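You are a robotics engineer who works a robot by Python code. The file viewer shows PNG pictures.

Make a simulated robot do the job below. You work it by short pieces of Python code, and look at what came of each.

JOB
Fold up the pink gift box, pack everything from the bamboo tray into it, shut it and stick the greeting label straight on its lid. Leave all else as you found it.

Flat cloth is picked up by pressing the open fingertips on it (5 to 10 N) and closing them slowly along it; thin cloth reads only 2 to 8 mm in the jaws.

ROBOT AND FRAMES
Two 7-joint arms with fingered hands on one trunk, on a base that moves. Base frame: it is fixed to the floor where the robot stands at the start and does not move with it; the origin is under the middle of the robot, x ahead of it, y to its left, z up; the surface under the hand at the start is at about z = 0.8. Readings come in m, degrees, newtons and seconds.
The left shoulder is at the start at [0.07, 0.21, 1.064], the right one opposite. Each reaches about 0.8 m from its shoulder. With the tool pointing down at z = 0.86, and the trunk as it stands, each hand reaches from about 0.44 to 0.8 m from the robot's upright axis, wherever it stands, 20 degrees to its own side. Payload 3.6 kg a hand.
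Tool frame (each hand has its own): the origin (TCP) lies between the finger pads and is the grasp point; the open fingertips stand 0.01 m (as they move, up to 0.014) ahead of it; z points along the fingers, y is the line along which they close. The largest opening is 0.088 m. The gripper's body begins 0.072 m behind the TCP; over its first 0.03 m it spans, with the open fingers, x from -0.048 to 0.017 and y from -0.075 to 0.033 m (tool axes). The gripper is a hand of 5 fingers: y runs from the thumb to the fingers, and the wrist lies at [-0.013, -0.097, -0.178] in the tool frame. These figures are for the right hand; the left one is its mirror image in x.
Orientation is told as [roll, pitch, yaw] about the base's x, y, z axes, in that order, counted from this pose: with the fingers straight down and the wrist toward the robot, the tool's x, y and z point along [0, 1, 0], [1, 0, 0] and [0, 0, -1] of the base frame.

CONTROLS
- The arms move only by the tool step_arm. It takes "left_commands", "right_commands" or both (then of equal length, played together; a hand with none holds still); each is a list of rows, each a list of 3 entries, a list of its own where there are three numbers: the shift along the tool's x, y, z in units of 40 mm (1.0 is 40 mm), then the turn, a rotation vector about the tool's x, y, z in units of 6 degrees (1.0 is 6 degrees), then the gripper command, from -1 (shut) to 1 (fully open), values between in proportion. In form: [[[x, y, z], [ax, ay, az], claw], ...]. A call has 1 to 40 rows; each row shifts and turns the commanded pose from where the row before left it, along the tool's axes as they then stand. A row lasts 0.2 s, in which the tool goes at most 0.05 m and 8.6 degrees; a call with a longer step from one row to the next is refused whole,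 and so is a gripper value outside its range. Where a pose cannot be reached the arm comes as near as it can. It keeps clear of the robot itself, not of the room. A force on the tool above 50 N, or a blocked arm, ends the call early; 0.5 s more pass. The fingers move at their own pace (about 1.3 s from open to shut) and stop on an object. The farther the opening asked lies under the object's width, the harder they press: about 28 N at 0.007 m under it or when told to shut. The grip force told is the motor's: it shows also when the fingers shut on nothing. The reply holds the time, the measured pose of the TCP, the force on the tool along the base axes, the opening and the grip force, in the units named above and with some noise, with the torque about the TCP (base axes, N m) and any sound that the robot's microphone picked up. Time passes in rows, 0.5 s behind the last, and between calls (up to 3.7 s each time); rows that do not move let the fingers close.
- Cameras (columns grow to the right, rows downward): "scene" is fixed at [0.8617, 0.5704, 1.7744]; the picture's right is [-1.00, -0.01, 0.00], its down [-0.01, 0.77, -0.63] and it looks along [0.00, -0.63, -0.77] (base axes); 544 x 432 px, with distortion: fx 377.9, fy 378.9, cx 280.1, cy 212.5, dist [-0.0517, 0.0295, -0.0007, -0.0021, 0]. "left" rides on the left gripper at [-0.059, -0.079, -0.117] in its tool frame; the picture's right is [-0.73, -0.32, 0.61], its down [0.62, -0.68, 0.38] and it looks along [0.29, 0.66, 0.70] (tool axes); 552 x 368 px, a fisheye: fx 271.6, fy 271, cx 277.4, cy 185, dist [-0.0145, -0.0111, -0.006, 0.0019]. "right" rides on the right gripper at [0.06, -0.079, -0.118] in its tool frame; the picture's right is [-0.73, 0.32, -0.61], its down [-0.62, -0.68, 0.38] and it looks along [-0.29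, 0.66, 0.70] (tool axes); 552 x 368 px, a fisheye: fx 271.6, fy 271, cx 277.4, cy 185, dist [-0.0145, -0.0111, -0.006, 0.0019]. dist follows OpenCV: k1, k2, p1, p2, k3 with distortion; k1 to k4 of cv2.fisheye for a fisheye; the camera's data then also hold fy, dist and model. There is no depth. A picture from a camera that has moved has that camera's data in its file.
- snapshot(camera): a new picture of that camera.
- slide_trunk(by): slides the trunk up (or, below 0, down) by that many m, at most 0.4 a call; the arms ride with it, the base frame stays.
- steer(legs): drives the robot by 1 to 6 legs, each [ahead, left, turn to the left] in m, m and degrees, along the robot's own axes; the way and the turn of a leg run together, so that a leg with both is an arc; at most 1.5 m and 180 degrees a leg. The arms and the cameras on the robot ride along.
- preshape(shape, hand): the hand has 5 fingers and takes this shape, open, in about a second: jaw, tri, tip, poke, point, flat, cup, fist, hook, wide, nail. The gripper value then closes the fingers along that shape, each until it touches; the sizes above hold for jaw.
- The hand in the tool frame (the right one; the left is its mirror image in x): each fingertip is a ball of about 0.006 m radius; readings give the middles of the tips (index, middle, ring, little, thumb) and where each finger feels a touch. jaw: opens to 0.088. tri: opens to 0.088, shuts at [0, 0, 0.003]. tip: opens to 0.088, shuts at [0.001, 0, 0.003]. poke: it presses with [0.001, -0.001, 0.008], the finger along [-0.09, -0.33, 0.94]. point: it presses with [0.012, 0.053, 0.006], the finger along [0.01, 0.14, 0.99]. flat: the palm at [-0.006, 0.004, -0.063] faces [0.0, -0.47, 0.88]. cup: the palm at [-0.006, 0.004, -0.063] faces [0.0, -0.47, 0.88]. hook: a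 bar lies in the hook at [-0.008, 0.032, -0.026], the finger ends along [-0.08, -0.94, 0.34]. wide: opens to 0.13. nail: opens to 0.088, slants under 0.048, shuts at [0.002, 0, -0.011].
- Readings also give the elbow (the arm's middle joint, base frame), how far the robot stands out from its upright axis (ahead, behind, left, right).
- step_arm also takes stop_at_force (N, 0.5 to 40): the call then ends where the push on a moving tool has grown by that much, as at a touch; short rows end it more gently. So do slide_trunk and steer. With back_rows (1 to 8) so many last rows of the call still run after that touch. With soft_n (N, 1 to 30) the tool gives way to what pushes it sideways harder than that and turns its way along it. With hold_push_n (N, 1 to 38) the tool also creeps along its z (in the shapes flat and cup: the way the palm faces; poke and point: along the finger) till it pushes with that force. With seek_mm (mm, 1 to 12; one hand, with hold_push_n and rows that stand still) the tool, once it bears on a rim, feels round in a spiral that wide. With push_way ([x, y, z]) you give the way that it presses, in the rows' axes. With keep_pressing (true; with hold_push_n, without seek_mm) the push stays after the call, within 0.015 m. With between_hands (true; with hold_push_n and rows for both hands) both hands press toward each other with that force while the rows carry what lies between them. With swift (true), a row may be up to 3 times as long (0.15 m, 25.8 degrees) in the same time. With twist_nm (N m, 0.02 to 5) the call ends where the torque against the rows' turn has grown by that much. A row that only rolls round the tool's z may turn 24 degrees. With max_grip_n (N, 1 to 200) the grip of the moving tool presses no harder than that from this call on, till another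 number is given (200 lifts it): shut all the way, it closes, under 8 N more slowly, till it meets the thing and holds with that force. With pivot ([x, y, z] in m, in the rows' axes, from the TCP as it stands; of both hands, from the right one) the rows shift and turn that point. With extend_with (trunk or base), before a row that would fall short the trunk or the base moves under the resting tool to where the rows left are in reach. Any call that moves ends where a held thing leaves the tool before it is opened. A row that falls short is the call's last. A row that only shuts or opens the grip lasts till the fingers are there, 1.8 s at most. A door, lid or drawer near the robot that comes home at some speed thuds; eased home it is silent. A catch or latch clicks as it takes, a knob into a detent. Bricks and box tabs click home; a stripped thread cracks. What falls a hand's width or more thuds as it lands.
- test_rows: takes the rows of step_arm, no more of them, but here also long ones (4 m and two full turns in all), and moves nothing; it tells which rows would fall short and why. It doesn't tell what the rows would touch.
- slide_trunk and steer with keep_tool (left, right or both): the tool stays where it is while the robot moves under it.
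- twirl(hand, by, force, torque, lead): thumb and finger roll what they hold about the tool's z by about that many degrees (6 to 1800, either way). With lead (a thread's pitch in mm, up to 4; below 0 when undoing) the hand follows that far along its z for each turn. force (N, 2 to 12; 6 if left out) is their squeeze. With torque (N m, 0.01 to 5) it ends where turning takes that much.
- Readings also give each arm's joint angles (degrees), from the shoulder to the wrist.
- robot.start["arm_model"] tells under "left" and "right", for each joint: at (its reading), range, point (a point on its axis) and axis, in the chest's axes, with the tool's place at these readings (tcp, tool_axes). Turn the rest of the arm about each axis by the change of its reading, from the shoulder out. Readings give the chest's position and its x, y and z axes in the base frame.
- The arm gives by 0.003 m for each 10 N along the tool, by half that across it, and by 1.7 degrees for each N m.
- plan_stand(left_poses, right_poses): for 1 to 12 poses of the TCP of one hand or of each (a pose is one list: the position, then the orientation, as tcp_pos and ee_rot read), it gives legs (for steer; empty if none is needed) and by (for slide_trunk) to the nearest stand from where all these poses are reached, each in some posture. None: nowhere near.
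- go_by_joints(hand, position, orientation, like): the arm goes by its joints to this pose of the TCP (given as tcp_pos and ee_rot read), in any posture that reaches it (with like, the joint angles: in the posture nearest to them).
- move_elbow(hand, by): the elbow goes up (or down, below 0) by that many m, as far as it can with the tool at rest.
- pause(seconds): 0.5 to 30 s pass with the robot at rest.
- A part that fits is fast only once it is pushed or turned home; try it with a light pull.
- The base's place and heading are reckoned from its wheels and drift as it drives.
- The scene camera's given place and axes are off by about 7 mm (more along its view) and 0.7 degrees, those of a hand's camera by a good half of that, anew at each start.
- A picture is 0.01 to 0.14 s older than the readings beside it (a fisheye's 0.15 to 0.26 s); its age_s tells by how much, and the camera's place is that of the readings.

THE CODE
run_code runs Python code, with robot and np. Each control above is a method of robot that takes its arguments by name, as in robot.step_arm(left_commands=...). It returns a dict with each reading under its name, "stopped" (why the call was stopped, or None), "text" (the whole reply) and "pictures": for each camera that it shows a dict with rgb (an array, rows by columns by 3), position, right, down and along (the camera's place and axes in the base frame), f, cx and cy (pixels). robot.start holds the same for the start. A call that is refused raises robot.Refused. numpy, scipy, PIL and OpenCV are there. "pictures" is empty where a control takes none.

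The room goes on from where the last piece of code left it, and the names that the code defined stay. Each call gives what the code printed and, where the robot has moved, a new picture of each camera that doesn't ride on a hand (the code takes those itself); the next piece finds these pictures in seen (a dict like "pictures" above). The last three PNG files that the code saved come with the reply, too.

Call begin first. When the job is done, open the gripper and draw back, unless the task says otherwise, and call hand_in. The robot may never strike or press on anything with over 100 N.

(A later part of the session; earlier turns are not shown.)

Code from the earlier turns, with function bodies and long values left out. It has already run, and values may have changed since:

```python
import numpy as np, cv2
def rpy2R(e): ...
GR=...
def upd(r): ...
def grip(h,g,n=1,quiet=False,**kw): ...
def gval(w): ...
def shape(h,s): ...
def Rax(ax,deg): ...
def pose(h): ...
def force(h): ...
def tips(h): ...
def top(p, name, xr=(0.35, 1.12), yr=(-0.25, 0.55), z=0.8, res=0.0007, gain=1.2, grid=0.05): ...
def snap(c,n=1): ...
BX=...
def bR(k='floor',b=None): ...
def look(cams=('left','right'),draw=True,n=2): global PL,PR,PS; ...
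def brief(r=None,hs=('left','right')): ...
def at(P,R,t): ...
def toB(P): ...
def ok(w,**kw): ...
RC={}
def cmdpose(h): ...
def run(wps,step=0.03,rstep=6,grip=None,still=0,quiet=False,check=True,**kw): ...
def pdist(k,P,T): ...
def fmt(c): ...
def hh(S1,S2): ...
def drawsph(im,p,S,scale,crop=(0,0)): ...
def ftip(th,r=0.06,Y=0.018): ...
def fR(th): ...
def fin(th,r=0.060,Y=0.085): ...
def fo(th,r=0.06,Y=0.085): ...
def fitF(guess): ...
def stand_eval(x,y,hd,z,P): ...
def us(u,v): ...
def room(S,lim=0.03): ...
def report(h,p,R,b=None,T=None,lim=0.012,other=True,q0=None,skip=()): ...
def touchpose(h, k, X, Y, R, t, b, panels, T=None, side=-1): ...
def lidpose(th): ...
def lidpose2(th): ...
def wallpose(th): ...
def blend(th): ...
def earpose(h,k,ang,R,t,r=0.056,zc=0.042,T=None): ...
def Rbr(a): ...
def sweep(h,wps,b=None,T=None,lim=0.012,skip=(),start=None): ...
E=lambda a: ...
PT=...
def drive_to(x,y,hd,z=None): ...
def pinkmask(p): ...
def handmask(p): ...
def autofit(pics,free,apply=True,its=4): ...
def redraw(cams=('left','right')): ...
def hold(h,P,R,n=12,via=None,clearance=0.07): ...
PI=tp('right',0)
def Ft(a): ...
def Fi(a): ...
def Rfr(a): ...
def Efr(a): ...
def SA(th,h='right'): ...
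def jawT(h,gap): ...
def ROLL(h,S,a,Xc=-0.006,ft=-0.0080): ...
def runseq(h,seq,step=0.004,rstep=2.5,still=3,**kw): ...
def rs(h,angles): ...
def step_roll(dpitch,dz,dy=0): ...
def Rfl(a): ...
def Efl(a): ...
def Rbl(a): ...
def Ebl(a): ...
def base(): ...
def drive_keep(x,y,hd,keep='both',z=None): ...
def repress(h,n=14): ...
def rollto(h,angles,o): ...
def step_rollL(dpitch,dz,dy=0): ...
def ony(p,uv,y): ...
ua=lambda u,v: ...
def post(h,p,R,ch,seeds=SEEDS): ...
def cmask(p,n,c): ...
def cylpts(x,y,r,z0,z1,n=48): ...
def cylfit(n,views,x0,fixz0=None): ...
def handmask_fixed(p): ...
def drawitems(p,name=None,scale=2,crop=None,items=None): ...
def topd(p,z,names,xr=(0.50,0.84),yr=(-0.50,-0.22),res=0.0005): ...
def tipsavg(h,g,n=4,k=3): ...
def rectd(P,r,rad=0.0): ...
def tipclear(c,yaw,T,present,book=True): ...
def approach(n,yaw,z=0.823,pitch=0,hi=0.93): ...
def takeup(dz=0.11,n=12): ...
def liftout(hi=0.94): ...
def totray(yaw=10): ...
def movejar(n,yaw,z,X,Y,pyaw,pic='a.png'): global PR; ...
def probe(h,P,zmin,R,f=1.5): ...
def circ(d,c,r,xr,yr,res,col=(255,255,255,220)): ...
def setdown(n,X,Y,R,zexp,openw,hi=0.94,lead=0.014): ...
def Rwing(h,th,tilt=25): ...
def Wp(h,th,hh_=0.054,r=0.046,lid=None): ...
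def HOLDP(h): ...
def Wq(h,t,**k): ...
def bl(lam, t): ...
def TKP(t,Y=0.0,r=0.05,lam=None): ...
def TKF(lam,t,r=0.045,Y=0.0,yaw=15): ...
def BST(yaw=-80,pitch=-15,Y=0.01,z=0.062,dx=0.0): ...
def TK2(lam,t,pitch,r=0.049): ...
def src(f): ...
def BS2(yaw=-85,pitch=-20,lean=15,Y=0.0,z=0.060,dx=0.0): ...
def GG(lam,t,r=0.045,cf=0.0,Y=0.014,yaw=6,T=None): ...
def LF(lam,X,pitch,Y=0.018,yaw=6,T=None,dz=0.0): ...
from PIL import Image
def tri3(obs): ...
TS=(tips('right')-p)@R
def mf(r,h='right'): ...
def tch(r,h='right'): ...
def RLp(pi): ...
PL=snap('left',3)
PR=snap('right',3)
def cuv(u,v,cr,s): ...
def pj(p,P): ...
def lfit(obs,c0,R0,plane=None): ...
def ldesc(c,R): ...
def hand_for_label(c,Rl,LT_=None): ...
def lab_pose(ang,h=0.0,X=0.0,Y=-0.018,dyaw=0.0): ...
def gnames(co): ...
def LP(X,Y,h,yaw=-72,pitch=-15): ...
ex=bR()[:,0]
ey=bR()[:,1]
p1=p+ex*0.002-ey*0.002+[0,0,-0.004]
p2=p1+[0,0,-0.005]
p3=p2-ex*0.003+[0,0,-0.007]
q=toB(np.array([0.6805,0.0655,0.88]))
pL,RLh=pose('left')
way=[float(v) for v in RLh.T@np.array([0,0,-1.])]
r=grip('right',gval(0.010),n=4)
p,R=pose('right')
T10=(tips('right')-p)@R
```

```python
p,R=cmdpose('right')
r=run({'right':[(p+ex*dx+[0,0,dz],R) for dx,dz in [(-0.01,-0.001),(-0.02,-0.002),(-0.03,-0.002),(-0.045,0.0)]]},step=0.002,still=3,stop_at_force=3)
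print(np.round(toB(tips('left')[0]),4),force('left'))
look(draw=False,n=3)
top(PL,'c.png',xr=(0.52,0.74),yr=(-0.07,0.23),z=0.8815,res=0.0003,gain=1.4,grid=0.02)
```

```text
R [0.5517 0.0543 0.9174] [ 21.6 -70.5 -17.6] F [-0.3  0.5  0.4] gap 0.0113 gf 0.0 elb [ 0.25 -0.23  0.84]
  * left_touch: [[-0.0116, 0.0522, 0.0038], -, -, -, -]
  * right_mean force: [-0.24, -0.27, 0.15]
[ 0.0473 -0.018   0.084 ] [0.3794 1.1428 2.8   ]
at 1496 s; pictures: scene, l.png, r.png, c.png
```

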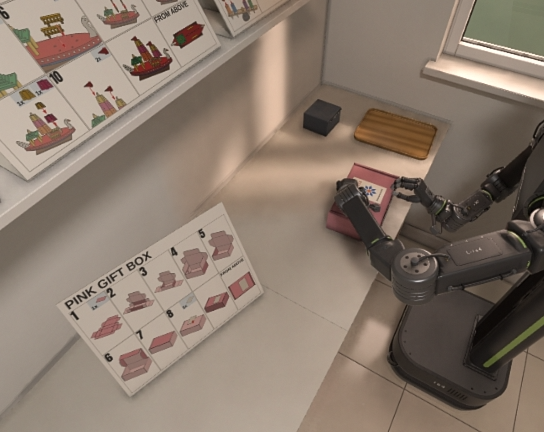

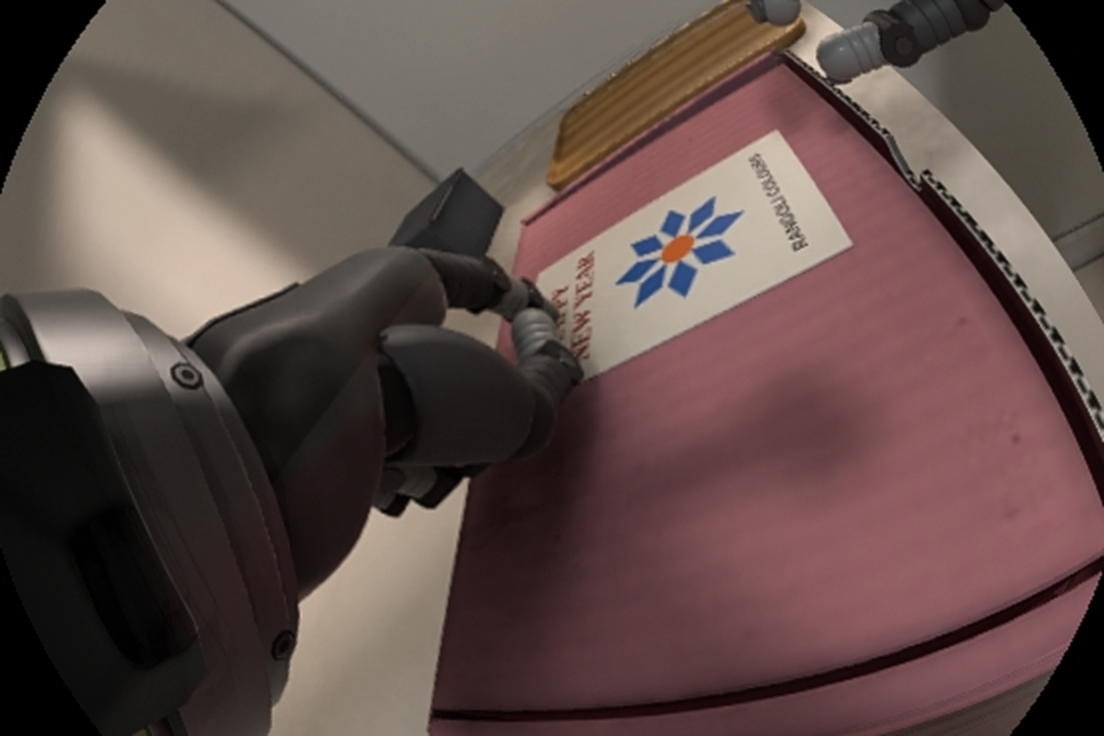

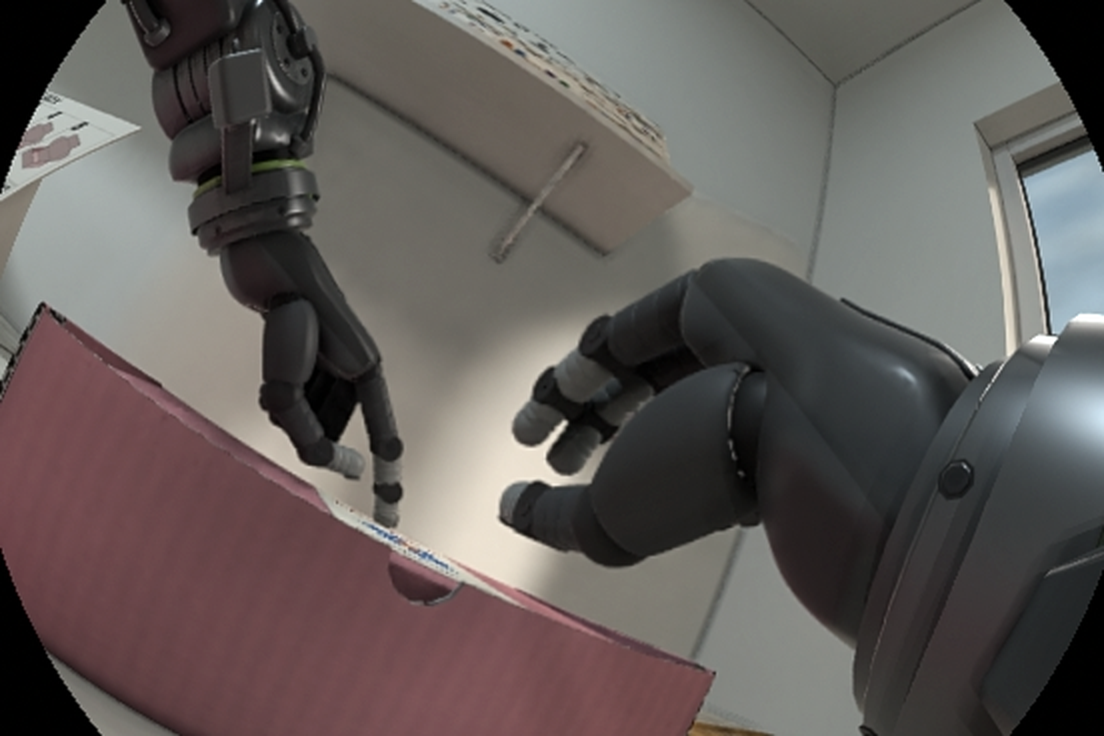

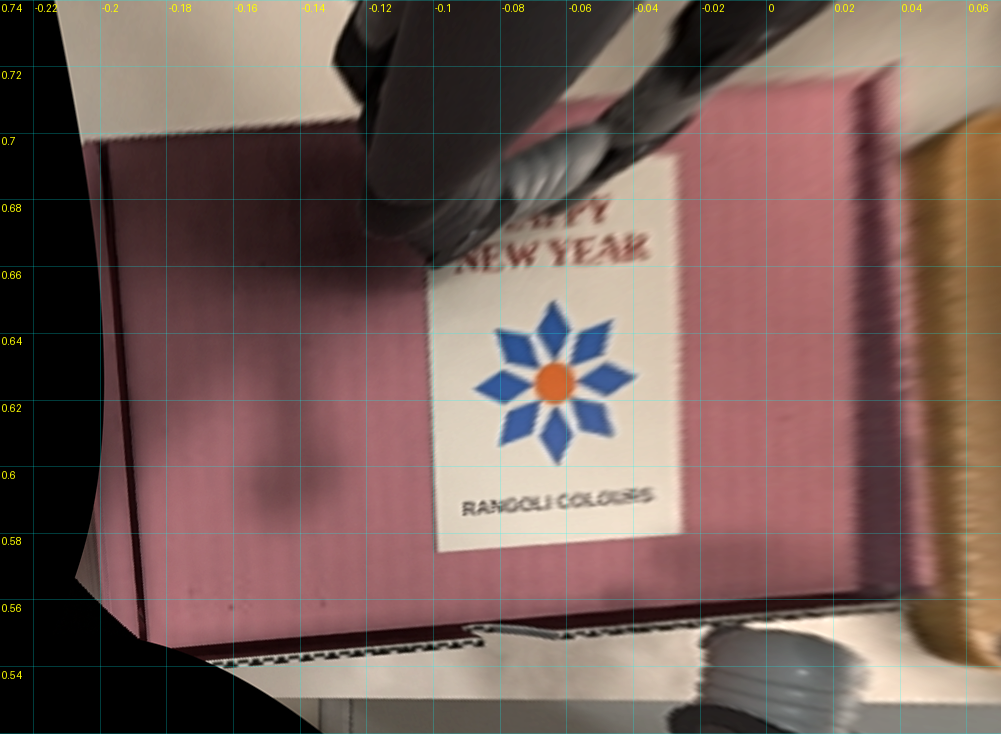

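```python
p,R=cmdpose('right')
W=[(p+[-0.01,-0.02,0.05],rpy2R([0,-60,4])),(np.array([0.56,-0.03,1.0]),rpy2R([0,-30,10])),(np.array([0.60,-0.06,0.98]),rpy2R([0,-5,10]))]
w=sweep('right',W,BX,T10,lim=0.03)
if min(list(w.values())+[1])>0.008 and ok({'right':W}):
    run({'right':W},step=0.02,still=2)
    shape('right','point')
    look(draw=False,n=3)
    top(PR,'c.png',xr=(0.52,0.74),yr=(-0.07,0.23),z=0.879,res=0.0003,gain=1.3,grid=0.02)
```

```text
sweep ik -89 | F/thumb:27 | index-palm:108
NOT IN REACH: ['right hand would fall short: row 11, 12, 13, 14, 15, 16, 17, 18, 19 (row 11: joint 4, 6 at its end (1 is at the shoulder); short by 0.01 m and 4.0 degrees; another posture of the arm reaches the last pose; with extend_with the robot looks for a place from which the rows are in reach)']
at 1496 s; pictures: scene
```

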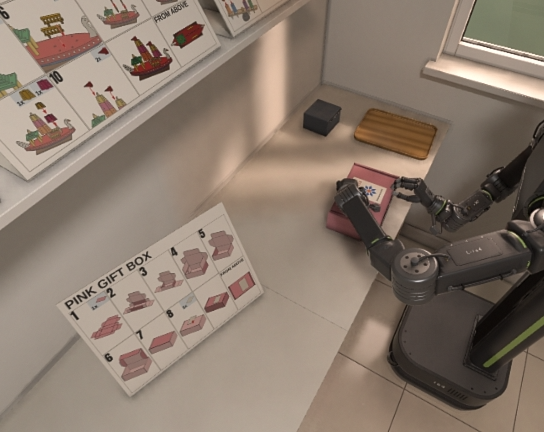

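```python
for W in [[(p+[0.0,-0.02,0.05],rpy2R([0,-62,4])),(np.array([0.66,-0.10,0.99]),rpy2R([0,-50,5])),(np.array([0.70,-0.10,1.0]),rpy2R([0,-28,10])),(np.array([0.64,-0.07,0.98]),rpy2R([0,-8,10]))],
          [(p+[0.0,-0.02,0.05],rpy2R([0,-62,4])),(np.array([0.70,-0.12,0.99]),rpy2R([0,-55,5])),(np.array([0.74,-0.12,1.0]),rpy2R([0,-28,10])),(np.array([0.66,-0.08,0.98]),rpy2R([0,-8,10]))]]:
    w=sweep('right',W,BX,T10,lim=0.03)
    if min(list(w.values())+[1])>0.008 and ok({'right':W}):
        run({'right':W},step=0.02,still=2)
        shape('right','point')
        look(draw=False,n=3)
        top(PR,'c.png',xr=(0.52,0.74),yr=(-0.07,0.23),z=0.879,res=0.0003,gain=1.3,grid=0.02)
        break
```

```text
sweep ik 2 | F/thumb:26 tuck/thumb:30 lid/thumb:30 | index-palm:106
  R [ 0.6392 -0.0707  0.9812] [ 0.1 -8.1  9.8] F [-0.6 -0.3 -0.5] gap 0.0113 gf 0.0 elb [ 0.43 -0.38  1.1 ]
  * left_touch: [[-0.0111, 0.0515, 0.004], -, -, -, -]
  * right_mean force: [-0.71, -0.04, -1.35]
at 1503 s; pictures: scene, l.png, r.png, c.png
```

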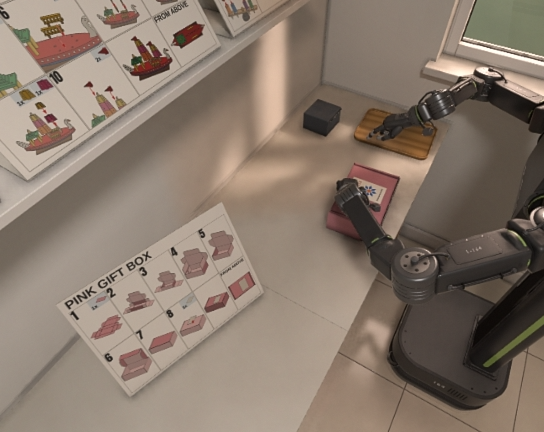

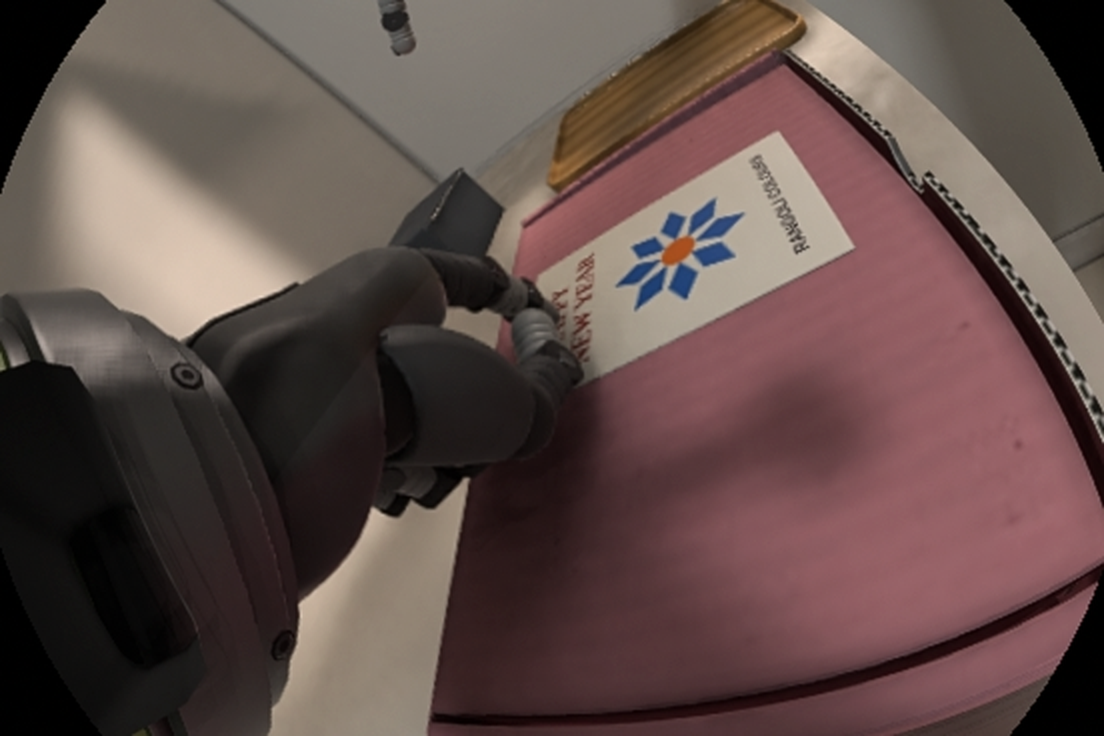

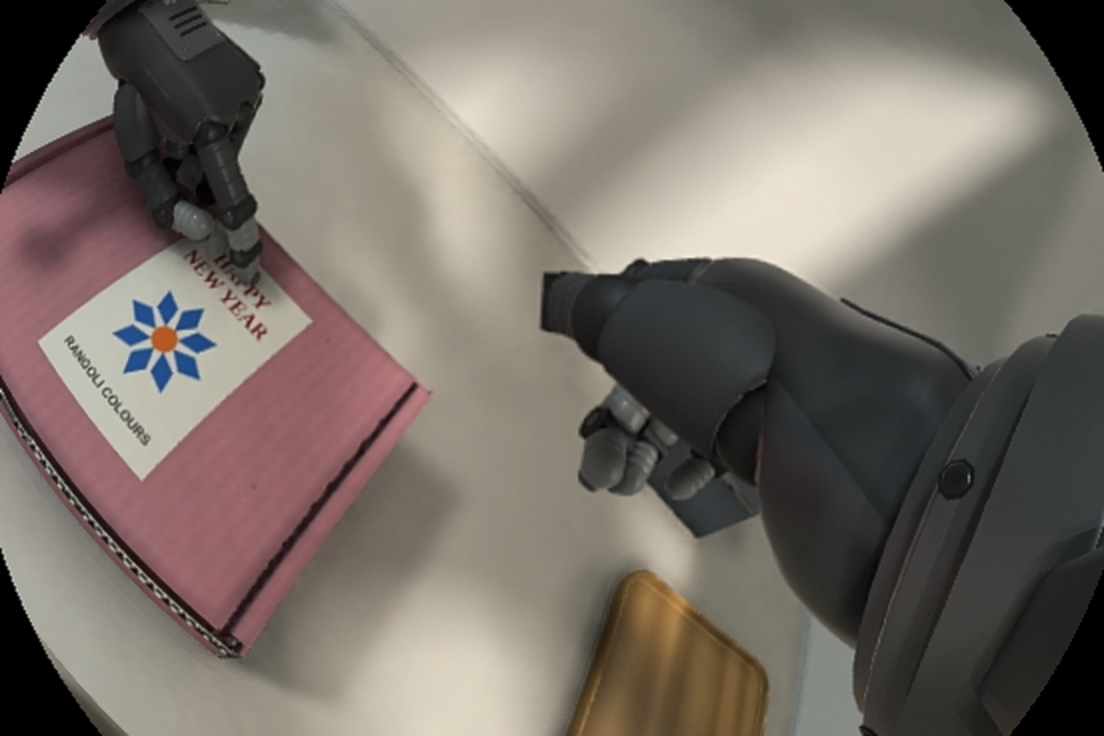

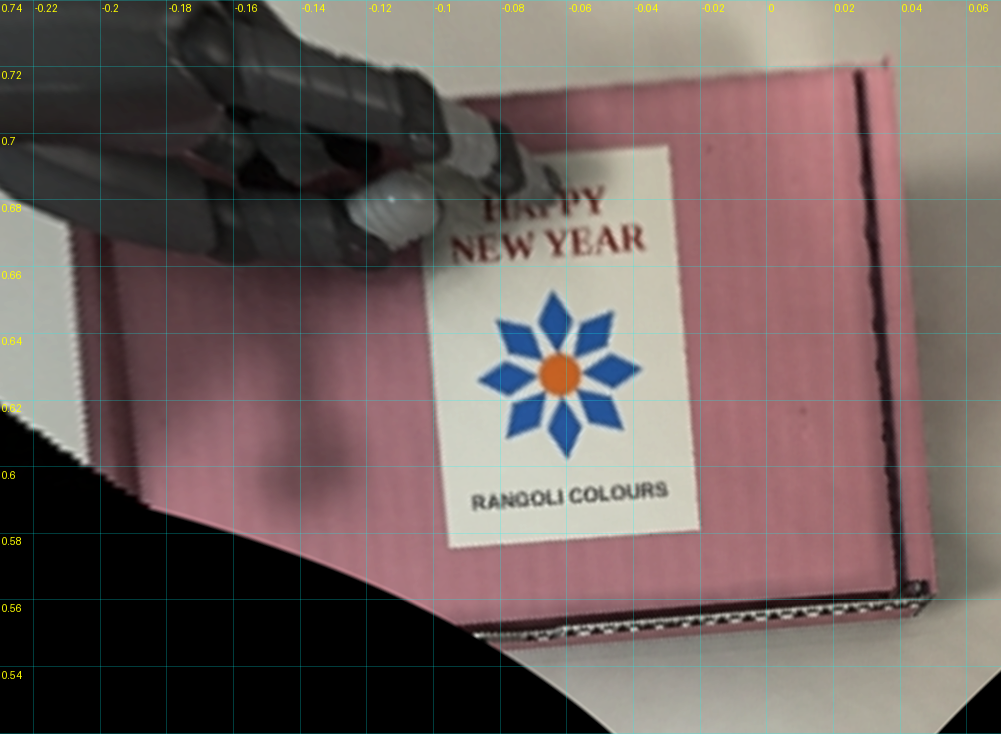

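```python
p,R=pose('right'); print(np.round((tips('right')-p)@R,4)); print(np.round(PT['right'],4))
r=upd(robot.pause(seconds=1.0)); brief(r)
p,R=pose('right'); print(np.round((tips('right')-p)@R,4))
```

```text
[[ 0.0122  0.0566 -0.0015]
 [-0.0085 -0.0059 -0.047 ]
 [-0.0214 -0.0093 -0.0472]
 [-0.0315 -0.0084 -0.0501]
 [ 0.0156  0.0269 -0.022 ]]
[[ 0.0115  0.0538  0.0001]
 [-0.0076 -0.006  -0.0474]
 [-0.0214 -0.0082 -0.0533]
 [-0.0311 -0.0084 -0.0554]
 [ 0.0153  0.0256 -0.0233]]
  L [0.67   0.1183 0.8706] [ -0.1 -15.  -67.6] F [0.3 1.9 3. ] gap 0.0 gf 0.0 elb [0.41 0.44 1.08]
  R [ 0.6391 -0.0704  0.9812] [ 0.  -8.  10.1] F [ 0.5 -0.4  0.1] gap 0.0002 gf 0.1 elb [ 0.43 -0.38  1.1 ]
  * left_mean force: [0.26, 0.09, 3.11]
  * left_touch: [[-0.0114, 0.0525, 0.0037], -, -, -, -]
  * right_mean force: [-0.17, 0.04, -0.19]
[[ 0.0115  0.0534 -0.0003]
 [-0.008  -0.0059 -0.0481]
 [-0.0217 -0.008  -0.0532]
 [-0.0303 -0.0079 -0.0561]
 [ 0.0146  0.0254 -0.0235]]
at 1504 s; pictures: scene
```

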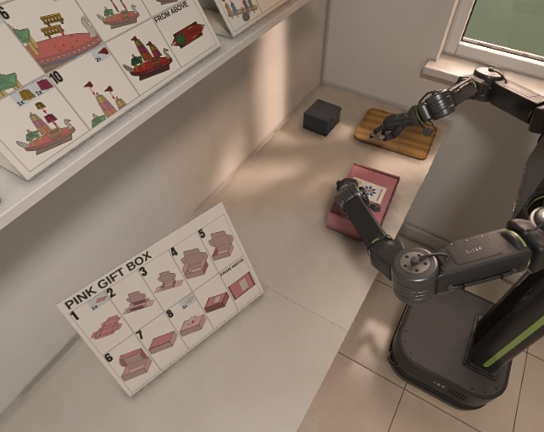

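```python
LCW=np.array([0.636,0.0626,0.0]); 
def RP(a,b_,h,yaw=35,pitch=-10):
    P_=LCW+ex*a+ey*b_; P_[2]=0.879+a*0.033+0.0062+h
    return at(P_,rpy2R([0,pitch,yaw]),PI)
def press(a,b_,F=7,n=6):
    run({'right':[RP(a,b_,0.012)]},step=0.012,quiet=True)
    r=run({'right':[RP(a,b_,-0.004)]},step=0.002,stop_at_force=2.0,quiet=True) 
    way=[float(v) for v in pose('right')[1].T@np.array([0,0,-1.])]
    r=upd(robot.step_arm(right_commands=[[[0,0,0],[0,0,0],float(GR['right'])]]*n,hold_push_n=F,push_way=way)); RC.pop('right',None)
    print('press',a,b_,np.round(tips('right')[0],4),r.get('right_mean force'),np.round(force('right'),1),[l for l in r['text'].split('\n') if 'heard' in l or 'sound' in l])
    run({'right':[RP(a,b_,0.012)]},step=0.006,quiet=True)
for a,b_ in [(0,0),(-0.044,0),(-0.044,0.027),(-0.044,-0.027),(0,-0.027)]:
    print(a,b_,end=' '); report('right',*RP(a,b_,0.0),BX,PT['right'],lim=0.012)
w=sweep('right',[RP(-0.01,-0.03,0.06),RP(0,0,0.012)],BX,PT['right'],lim=0.01)
print(ok({'right':[RP(-0.01,-0.03,0.06),RP(0,0,0.0),RP(-0.044,0.027,0),RP(-0.044,-0.027,0)]}))
```

```text
0 0 ik  17 | lid/index:-2 lid/thumb:11 | index-index:30
-0.044 0 ik  14 | lid/index:-3 F/thumb:10 | index-thumb:67
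-0.044 0.027 ik  13 | lid/index:-3 F/thumb:10 | index-thumb:59
-0.044 -0.027 ik  15 | lid/index:-3 F/thumb:10 | index-index:78
0 -0.027 ik  18 | lid/index:-2 lid/thumb:11 | index-index:38
sweep ik 7 |  | index-index:28
True
at 1504 s; pictures: scene
```

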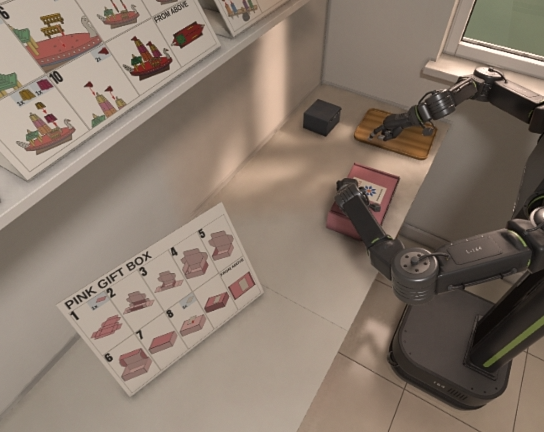

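```python
run({'right':[RP(-0.01,-0.03,0.06)]},step=0.02,quiet=True)
press(0,0,F=7,n=10)
look(draw=False,n=2)
```

```text
R [0.6004 0.0213 0.8751] [ -0.1 -10.1  35.1] F [0.4 0.  1. ] gap 0.0002 gf 0.1 elb [ 0.44 -0.35  1.05]
  * left_touch: [[-0.0109, 0.0505, 0.004], -, -, -, -]
  * right_touch: [[0.0119, 0.0528, 0.0047], -, -, -, -]
  STOPPED: stopped in row 8 (right hand): the force on the tool changed by as much as was asked; the commanded pose now lies on the row's line, as far along as t
press 0 0 [0.6365 0.063  0.8818] [-0.71, -0.13, 4.91] [0.2 0.  7.3] []
at 1513 s; pictures: scene, s.png, l.png, r.png
```

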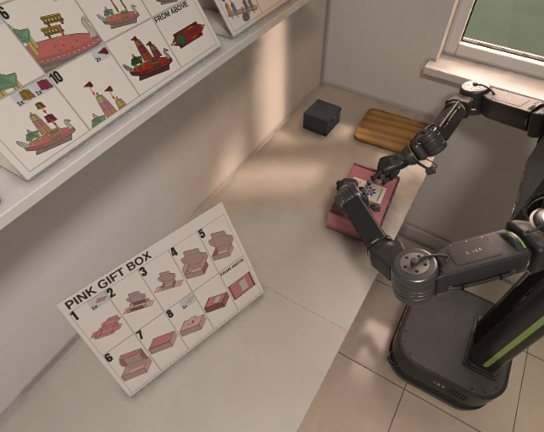

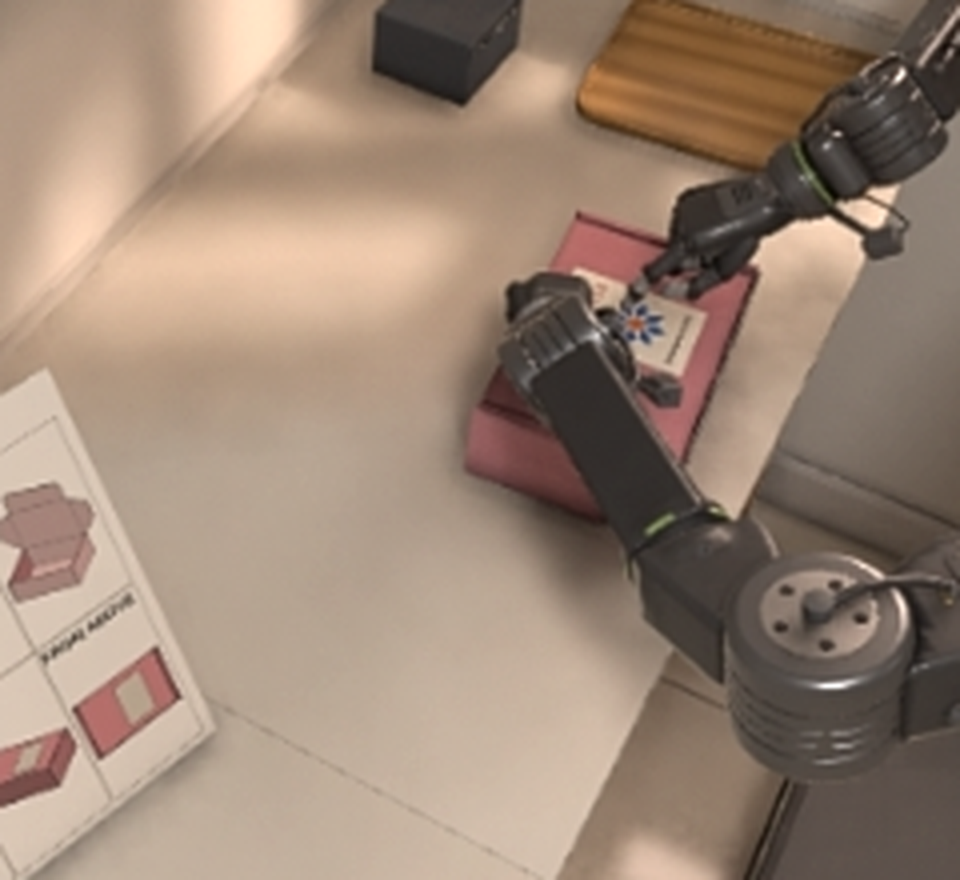

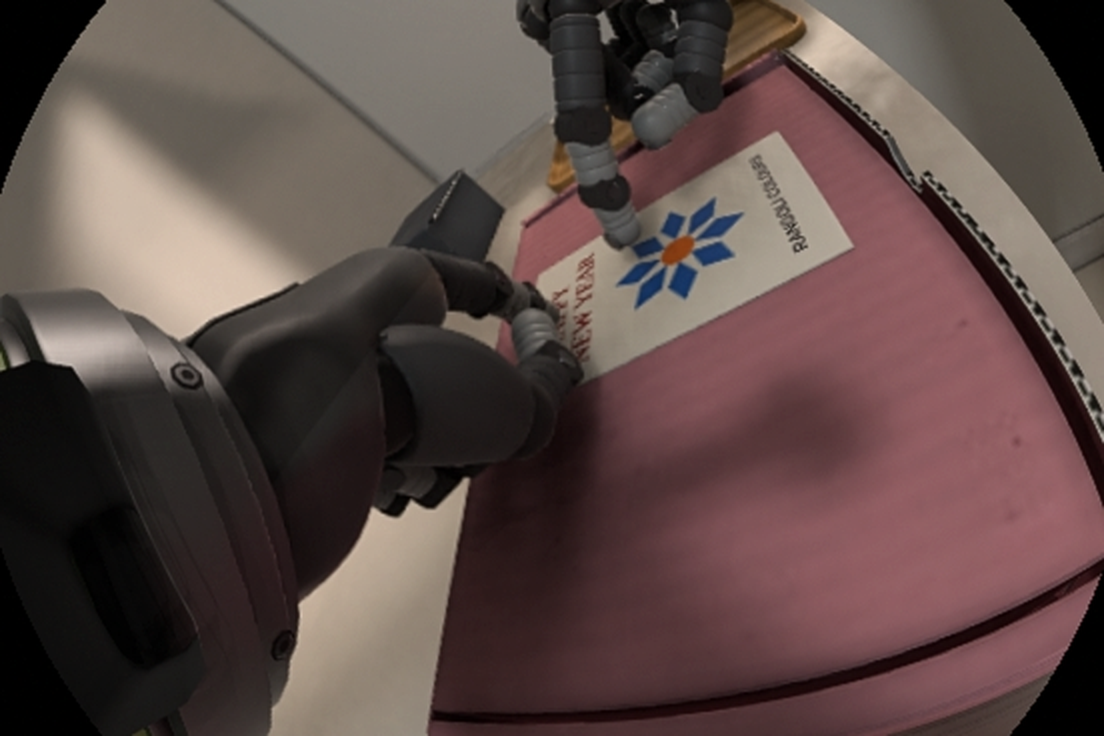

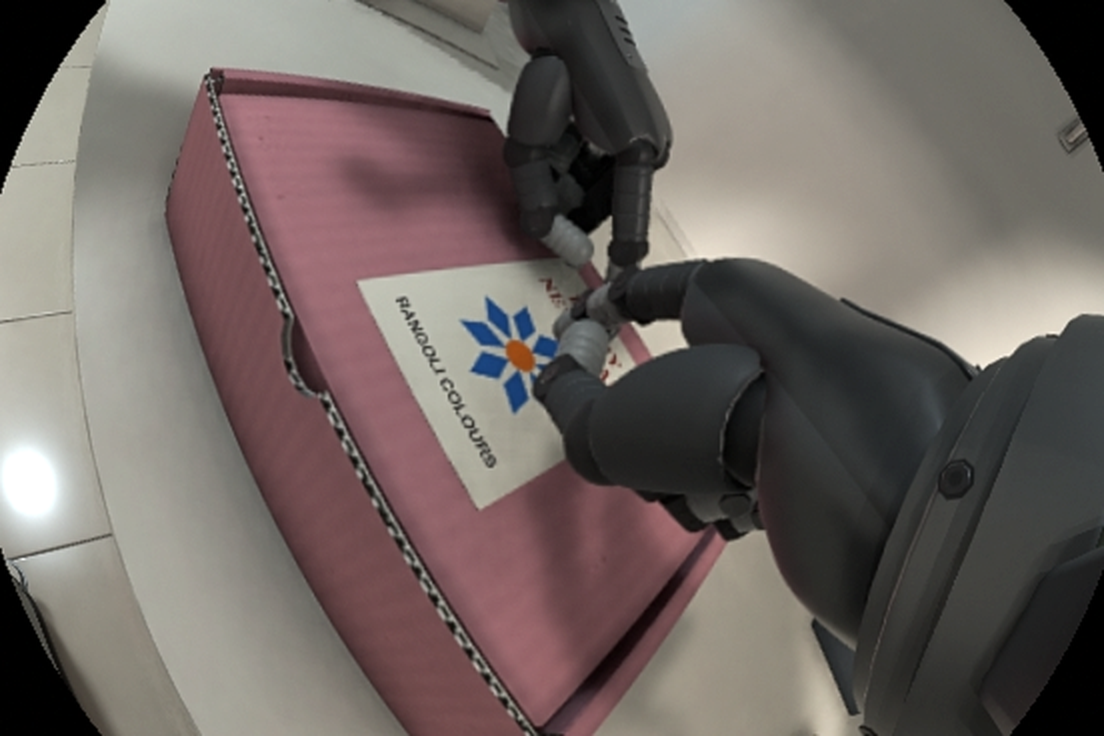

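```python
for a,b_ in [(-0.045,0),(-0.045,0.027),(-0.045,-0.027),(0,-0.027)]:
    press(a,b_,F=7,n=10)
RC.pop('left',None)
p,R=pose('left')
WLu=[(p+[0,0,0.02],R),(p+[-0.01,0.10,0.07],R)]
w=sweep('left',WLu,BX,PT['left'],lim=0.01)
run({'left':WLu},step=0.012)
for a,b_ in [(0,0.027),(0.045,0.027),(0.045,0),(0.045,-0.027)]:
    report('right',*RP(a,b_,0.0),BX,PT['right'],lim=0.0)
    press(a,b_,F=7,n=10)
look(draw=False,n=2)
```

```text
R [0.5561 0.0197 0.8731] [-0.  -9.6 35.1] F [0.5 1.4 1.6] gap 0.0 gf 0.0 elb [ 0.43 -0.35  1.04]
  * left_touch: [[-0.012, 0.051, 0.0042], -, -, -, -]
  * right_touch: [[0.0112, 0.052, 0.0044], -, -, -, -]
  STOPPED: stopped in row 9 (right hand): the force on the tool changed by as much as was asked; the commanded pose now lies on the row's line, as far along as t
press -0.045 0 [0.5915 0.0602 0.8818] [-0.49, 0.06, 4.92] [ 0.5 -0.9  6.8] []
  R [0.5532 0.0473 0.8721] [ 0.1 -9.7 35.1] F [ 0.2 -0.4  0.8] gap 0.0806 gf 0.1 elb [ 0.44 -0.33  1.03]
  * left_touch: [[-0.0121, 0.0516, 0.0024], -, -, -, -]
  * right_touch: [[0.011, 0.0532, 0.004], -, -, -, -]
  STOPPED: stopped in row 8 (right hand): the force on the tool changed by as much as was asked; the commanded pose now lies on the row's line, as far along as t
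press -0.045 0.027 [0.5896 0.0855 0.8821] [-0.95, -0.33, 5.17] [-0.2  1.   6.5] []
  R [ 0.5584 -0.0086  0.8738] [ 0.  -9.9 34.7] F [-0.4 -0.2  0.6] gap 0.0806 gf 0.0 elb [ 0.41 -0.38  1.04]
  * left_touch: [[-0.0105, 0.0515, 0.004], -, -, -, -]
  * right_touch: [[0.012, 0.052, 0.0041], -, -, -, -]
  STOPPED: stopped in row 9 (right hand): the force on the tool changed by as much as was asked; the commanded pose now lies on the row's line, as far along as t
press -0.045 -0.027 [0.5944 0.0316 0.8812] [-0.86, -0.35, 5.17] [-0.9  0.2  7.2] []
  R [ 0.6023 -0.0057  0.8763] [-0.2 -9.4 35.2] F [-0.1  0.3  0.1] gap 0.0 gf 0.0 elb [ 0.42 -0.37  1.05]
  * left_touch: [[-0.0105, 0.0529, 0.0042], -, -, -, -]
  * right_touch: [[0.0114, 0.0516, 0.0054], -, -, -, -]
  STOPPED: stopped in row 8 (right hand): the force on the tool changed by as much as was asked; the commanded pose now lies on the row's line, as far along as t
press 0 -0.027 [0.6387 0.0365 0.8842] [-0.72, -0.11, 5.05] [-0.4 -0.8  7.2] []
sweep ik 32 | lid/index:8 | index-index:40
  L [0.6595 0.2174 0.9422] [ -0.1 -14.7 -67.5] F [-0.4 -0.7  1. ] gap 0.0805 gf 0.1 elb [0.36 0.49 1.1 ]
ik  21 | lid/index:-2 | index-index:90
  R [0.5988 0.0505 0.8749] [ 0.1 -9.7 35. ] F [-0.1 -0.3  1.4] gap 0.0 gf 0.0 elb [ 0.45 -0.32  1.03]
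  * right_touch: [[0.0107, 0.0526, 0.0034], -, -, -, -]
  STOPPED: stopped in row 9 (right hand): the force on the tool changed by as much as was asked; the commanded pose now lies on the row's line, as far along as t
press 0 0.027 [0.6341 0.091  0.8821] [-1.24, -0.34, 5.53] [-0.8 -1.6  7. ] []
ik  25 | lid/index:-0 | index-index:78
  R [0.642  0.0545 0.8755] [-0.1 -9.6 34.6] F [0.6 0.2 2.2] gap 0.0808 gf 0.2 elb [ 0.45 -0.3   1.04]
  * right_touch: [[0.0103, 0.0519, 0.0037], -, -, -, -]
  STOPPED: stopped in row 8 (right hand): the force on the tool changed by as much as was asked; the commanded pose now lies on the row's line, as far along as t
press 0.045 0.027 [0.6781 0.0938 0.8827] [-0.99, -0.25, 5.51] [-0.5 -1.4  7.2] []
ik  26 | lid/index:-0 | index-index:103
  R [0.6469 0.0278 0.8769] [-0.1 -9.6 34.9] F [-0.   0.2  1. ] gap 0.0805 gf 0.0 elb [ 0.44 -0.33  1.04]
  * right_touch: [[0.0119, 0.0521, 0.0035], -, -, -, -]
  STOPPED: stopped in row 9 (right hand): the force on the tool changed by as much as was asked; the commanded pose now lies on the row's line, as far along as t
press 0.045 0 [0.6812 0.0679 0.8837] [-0.67, -0.5, 4.99] [-0.6 -0.9  6.6] []
ik  27 | lid/index:-0 | index-index:128
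  R [0.6474 0.0005 0.8769] [-0.1 -9.5 35.3] F [-0.4  0.1  0.6] gap 0.0003 gf 0.1 elb [ 0.43 -0.35  1.04]
  * right_touch: [[0.0109, 0.0518, 0.0048], -, -, -, -]
  STOPPED: stopped in row 9 (right hand): the force on the tool changed by as much as was asked; the commanded pose now lies on the row's line, as far along as t
press 0.045 -0.027 [0.6827 0.0411 0.8827] [-0.9, -0.28, 4.98] [ 0.4 -1.1  7. ] []
at 1578 s; pictures: scene, s.png, l.png, r.png
```

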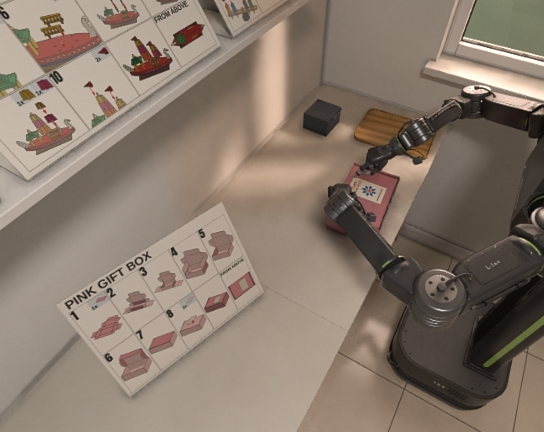

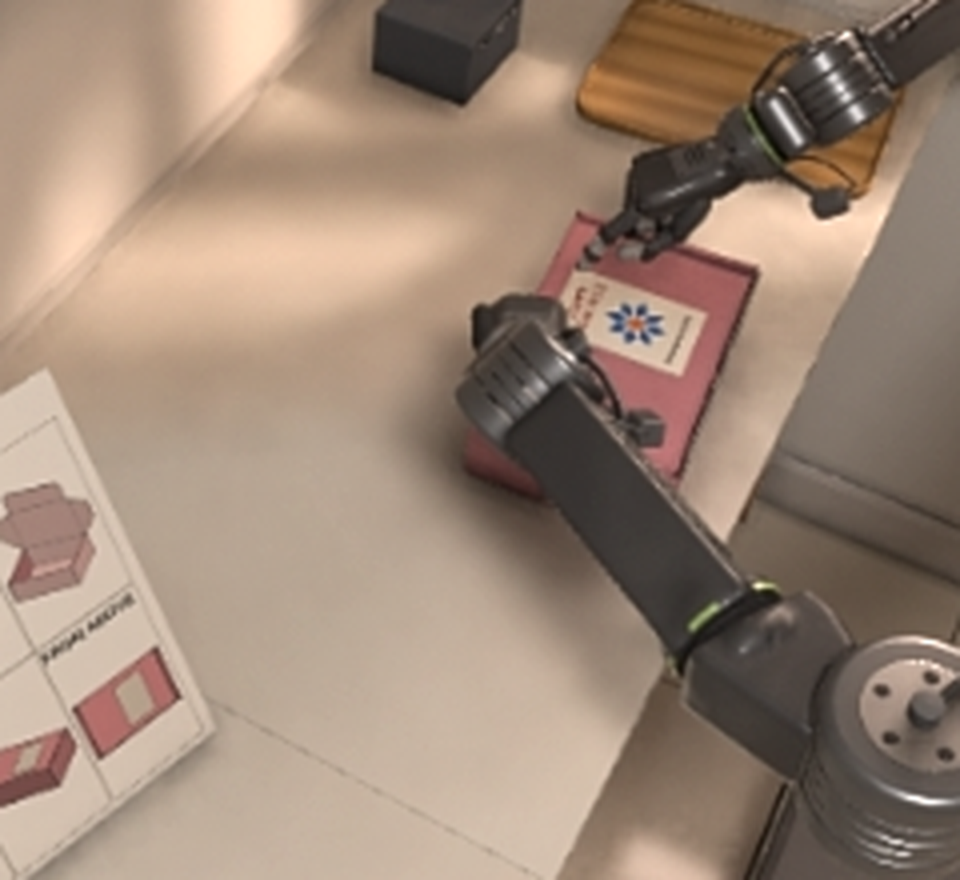

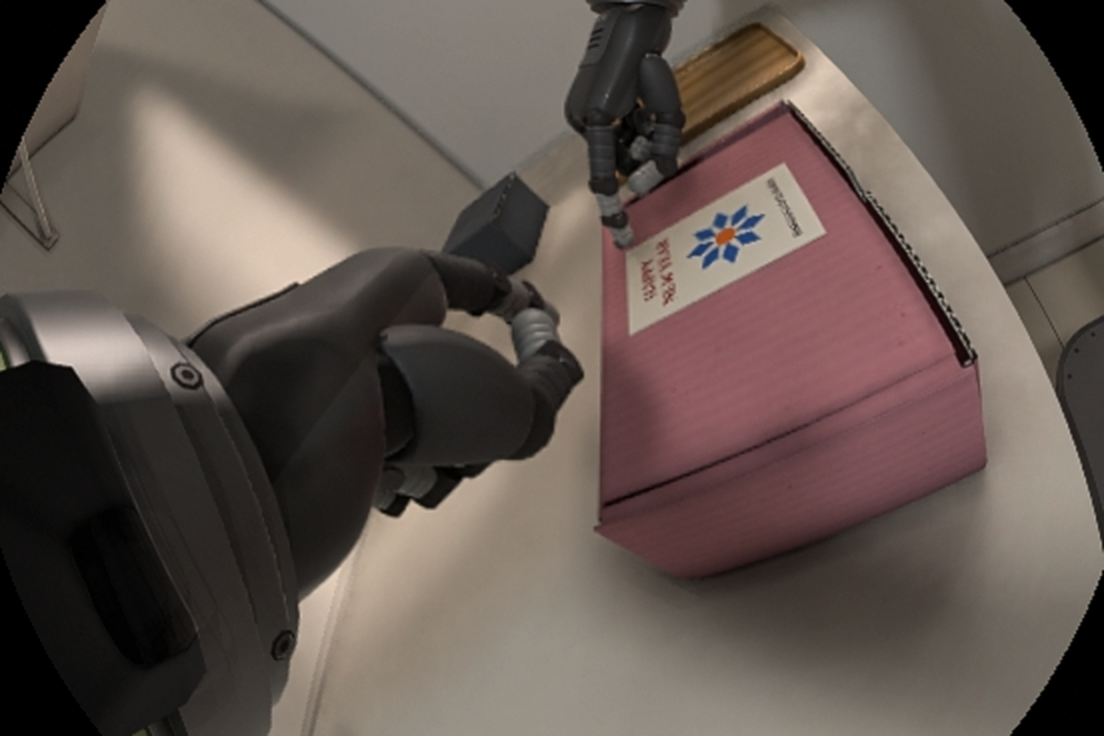

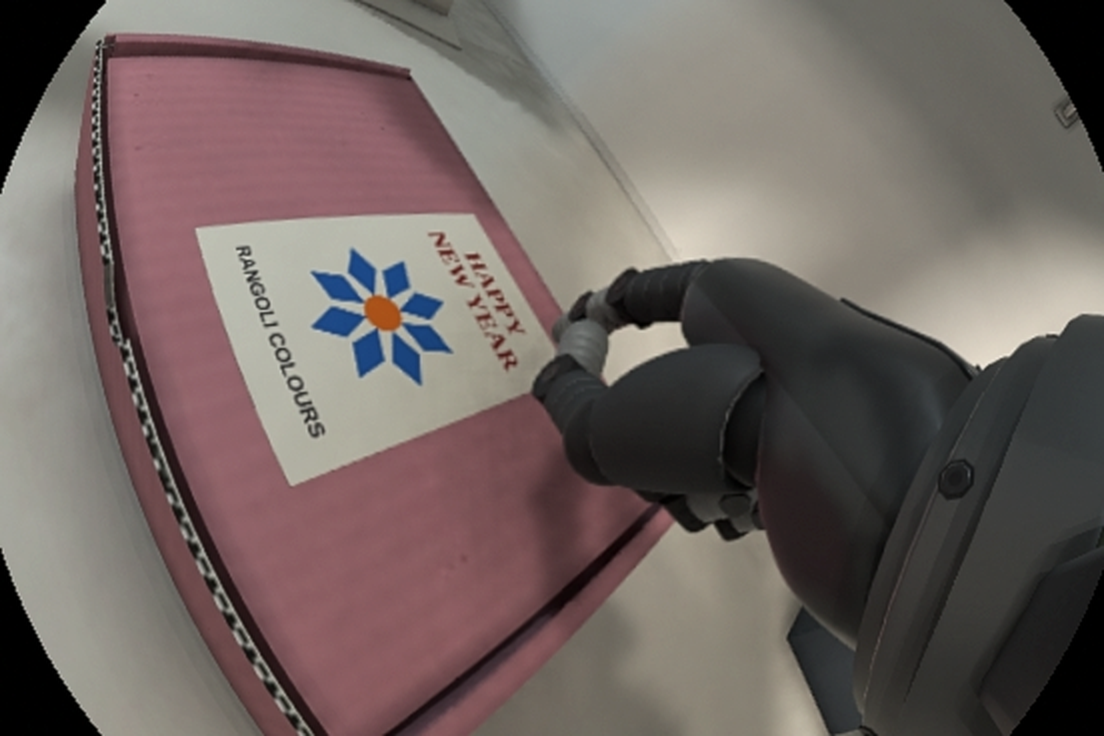

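```python
PA=snap('left',4)
run({'right':[RP(0,-0.006,0.012)]},step=0.012,quiet=True)
run({'right':[RP(0,-0.006,-0.004)]},step=0.002,stop_at_force=1.5,quiet=True)
R=pose('right')[1]; way=[float(v) for v in R.T@np.array([0,0,-1.])]; st_=[float(v) for v in R.T@(ey*0.001)/0.04]
g=float(GR['right'])
r=upd(robot.step_arm(right_commands=[[[0,0,0],[0,0,0],g]]*4+[[st_,[0,0,0],g]]*10,hold_push_n=2.5,push_way=way)); RC.pop('right',None); brief(r,['right'])
print(np.round(tips('right')[0],4))
p,R=pose('right')
run({'right':[(p+[0,0,0.015],R),RP(0.045,-0.027,0.012)]},step=0.008,still=3,quiet=True)
PB=snap('left',4)
a_=np.array(PA['rgb'],float); b_=np.array(PB['rgb'],float)
im=np.stack([a_.mean(2),b_.mean(2),b_.mean(2)],2)
Image.fromarray(np.clip(im*1.5,0,255).astype('uint8')).crop((280,30,520,300)).resize((960,1080),Image.BICUBIC).save('a.png')
```

```text
R [0.6015 0.0178 0.8746] [-0.2 -9.8 34.8] F [-0.5 -0.3  1.7] gap 0.0001 gf 0.0 elb [ 0.42 -0.35  1.02]
  * right_touch: [[0.0106, 0.0518, 0.0033], -, -, -, -]
  STOPPED: stopped in row 9 (right hand): the force on the tool changed by as much as was asked; the commanded pose now lies on the row's line, as far along as t
  R [0.5999 0.0279 0.8738] [-0.2 -9.9 34.7] F [-0.3 -1.8  3.6] gap 0.0805 gf 0.0 elb [ 0.43 -0.34  1.02]
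  * right_touch: [[0.0114, 0.0515, 0.0045], -, -, -, -]
[0.6353 0.0671 0.8824]
at 1588 s; pictures: scene, a.png
```

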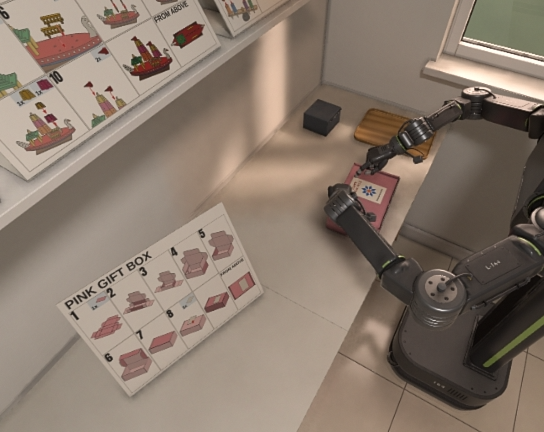

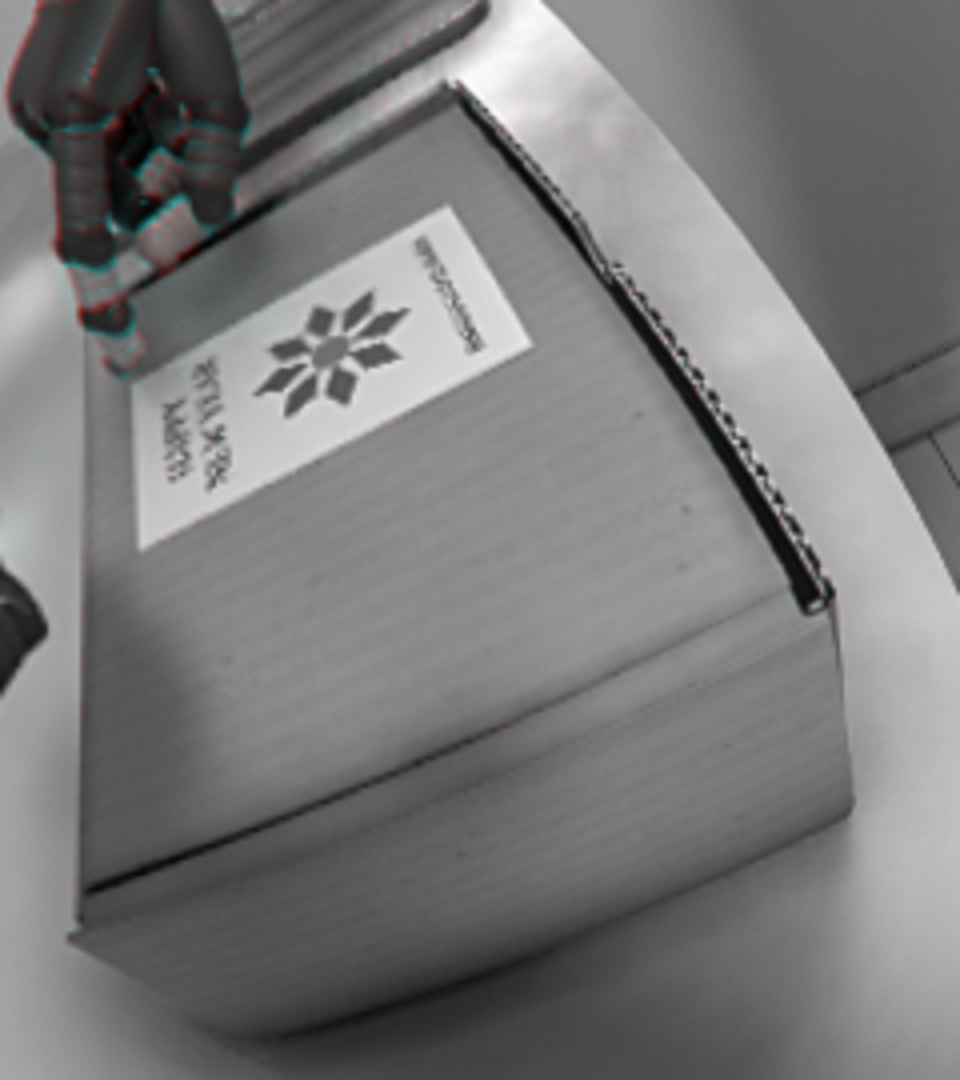

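```python
press(0,0,F=11,n=14)
W=[RP(0,0,0.05),(np.array([0.665,0.0,1.02]),rpy2R([0,5,10]))]
WLu=[(np.array([0.62,0.30,1.02]),rpy2R([0,-20,-60]))]
w=sweep('right',W,BX,PT['right'],lim=0.02); w2=sweep('left',WLu,BX,PT['left'],lim=0.02)
run({'left':WLu},step=0.025,quiet=True)
run({'right':W},step=0.02,still=3)
robot.pause(seconds=1.0)
look(draw=False,n=3)
top(PR,'c.png',xr=(0.52,0.74),yr=(-0.07,0.23),z=0.879,res=0.0003,gain=1.3,grid=0.02)
```

```text
R [0.6021 0.025  0.8737] [  0.2 -10.1  35.3] F [-0.2 -0.4  1.3] gap 0.0805 gf 0.1 elb [ 0.43 -0.34  1.02]
  * right_touch: [[0.0109, 0.0521, 0.0039], -, -, -, -]
  STOPPED: stopped in row 9 (right hand): the force on the tool changed by as much as was asked; the commanded pose now lies on the row's line, as far along as t
press 0 0 [0.637  0.065  0.8822] [-1.69, -0.78, 8.97] [ 0.1 -1.  11. ] []
sweep ik 15 |  | index-index:98
sweep ik 31 |  | index-index:117
  R [0.6659 0.0022 1.02  ] [ 0.1  5.4 10.1] F [0.5 0.3 0.2] gap 0.0806 gf 0.0 elb [ 0.47 -0.3   1.19]
  * right_mean force: [-0.15, 0.05, -0.39]
at 1602 s; pictures: scene, l.png, r.png, c.png
```

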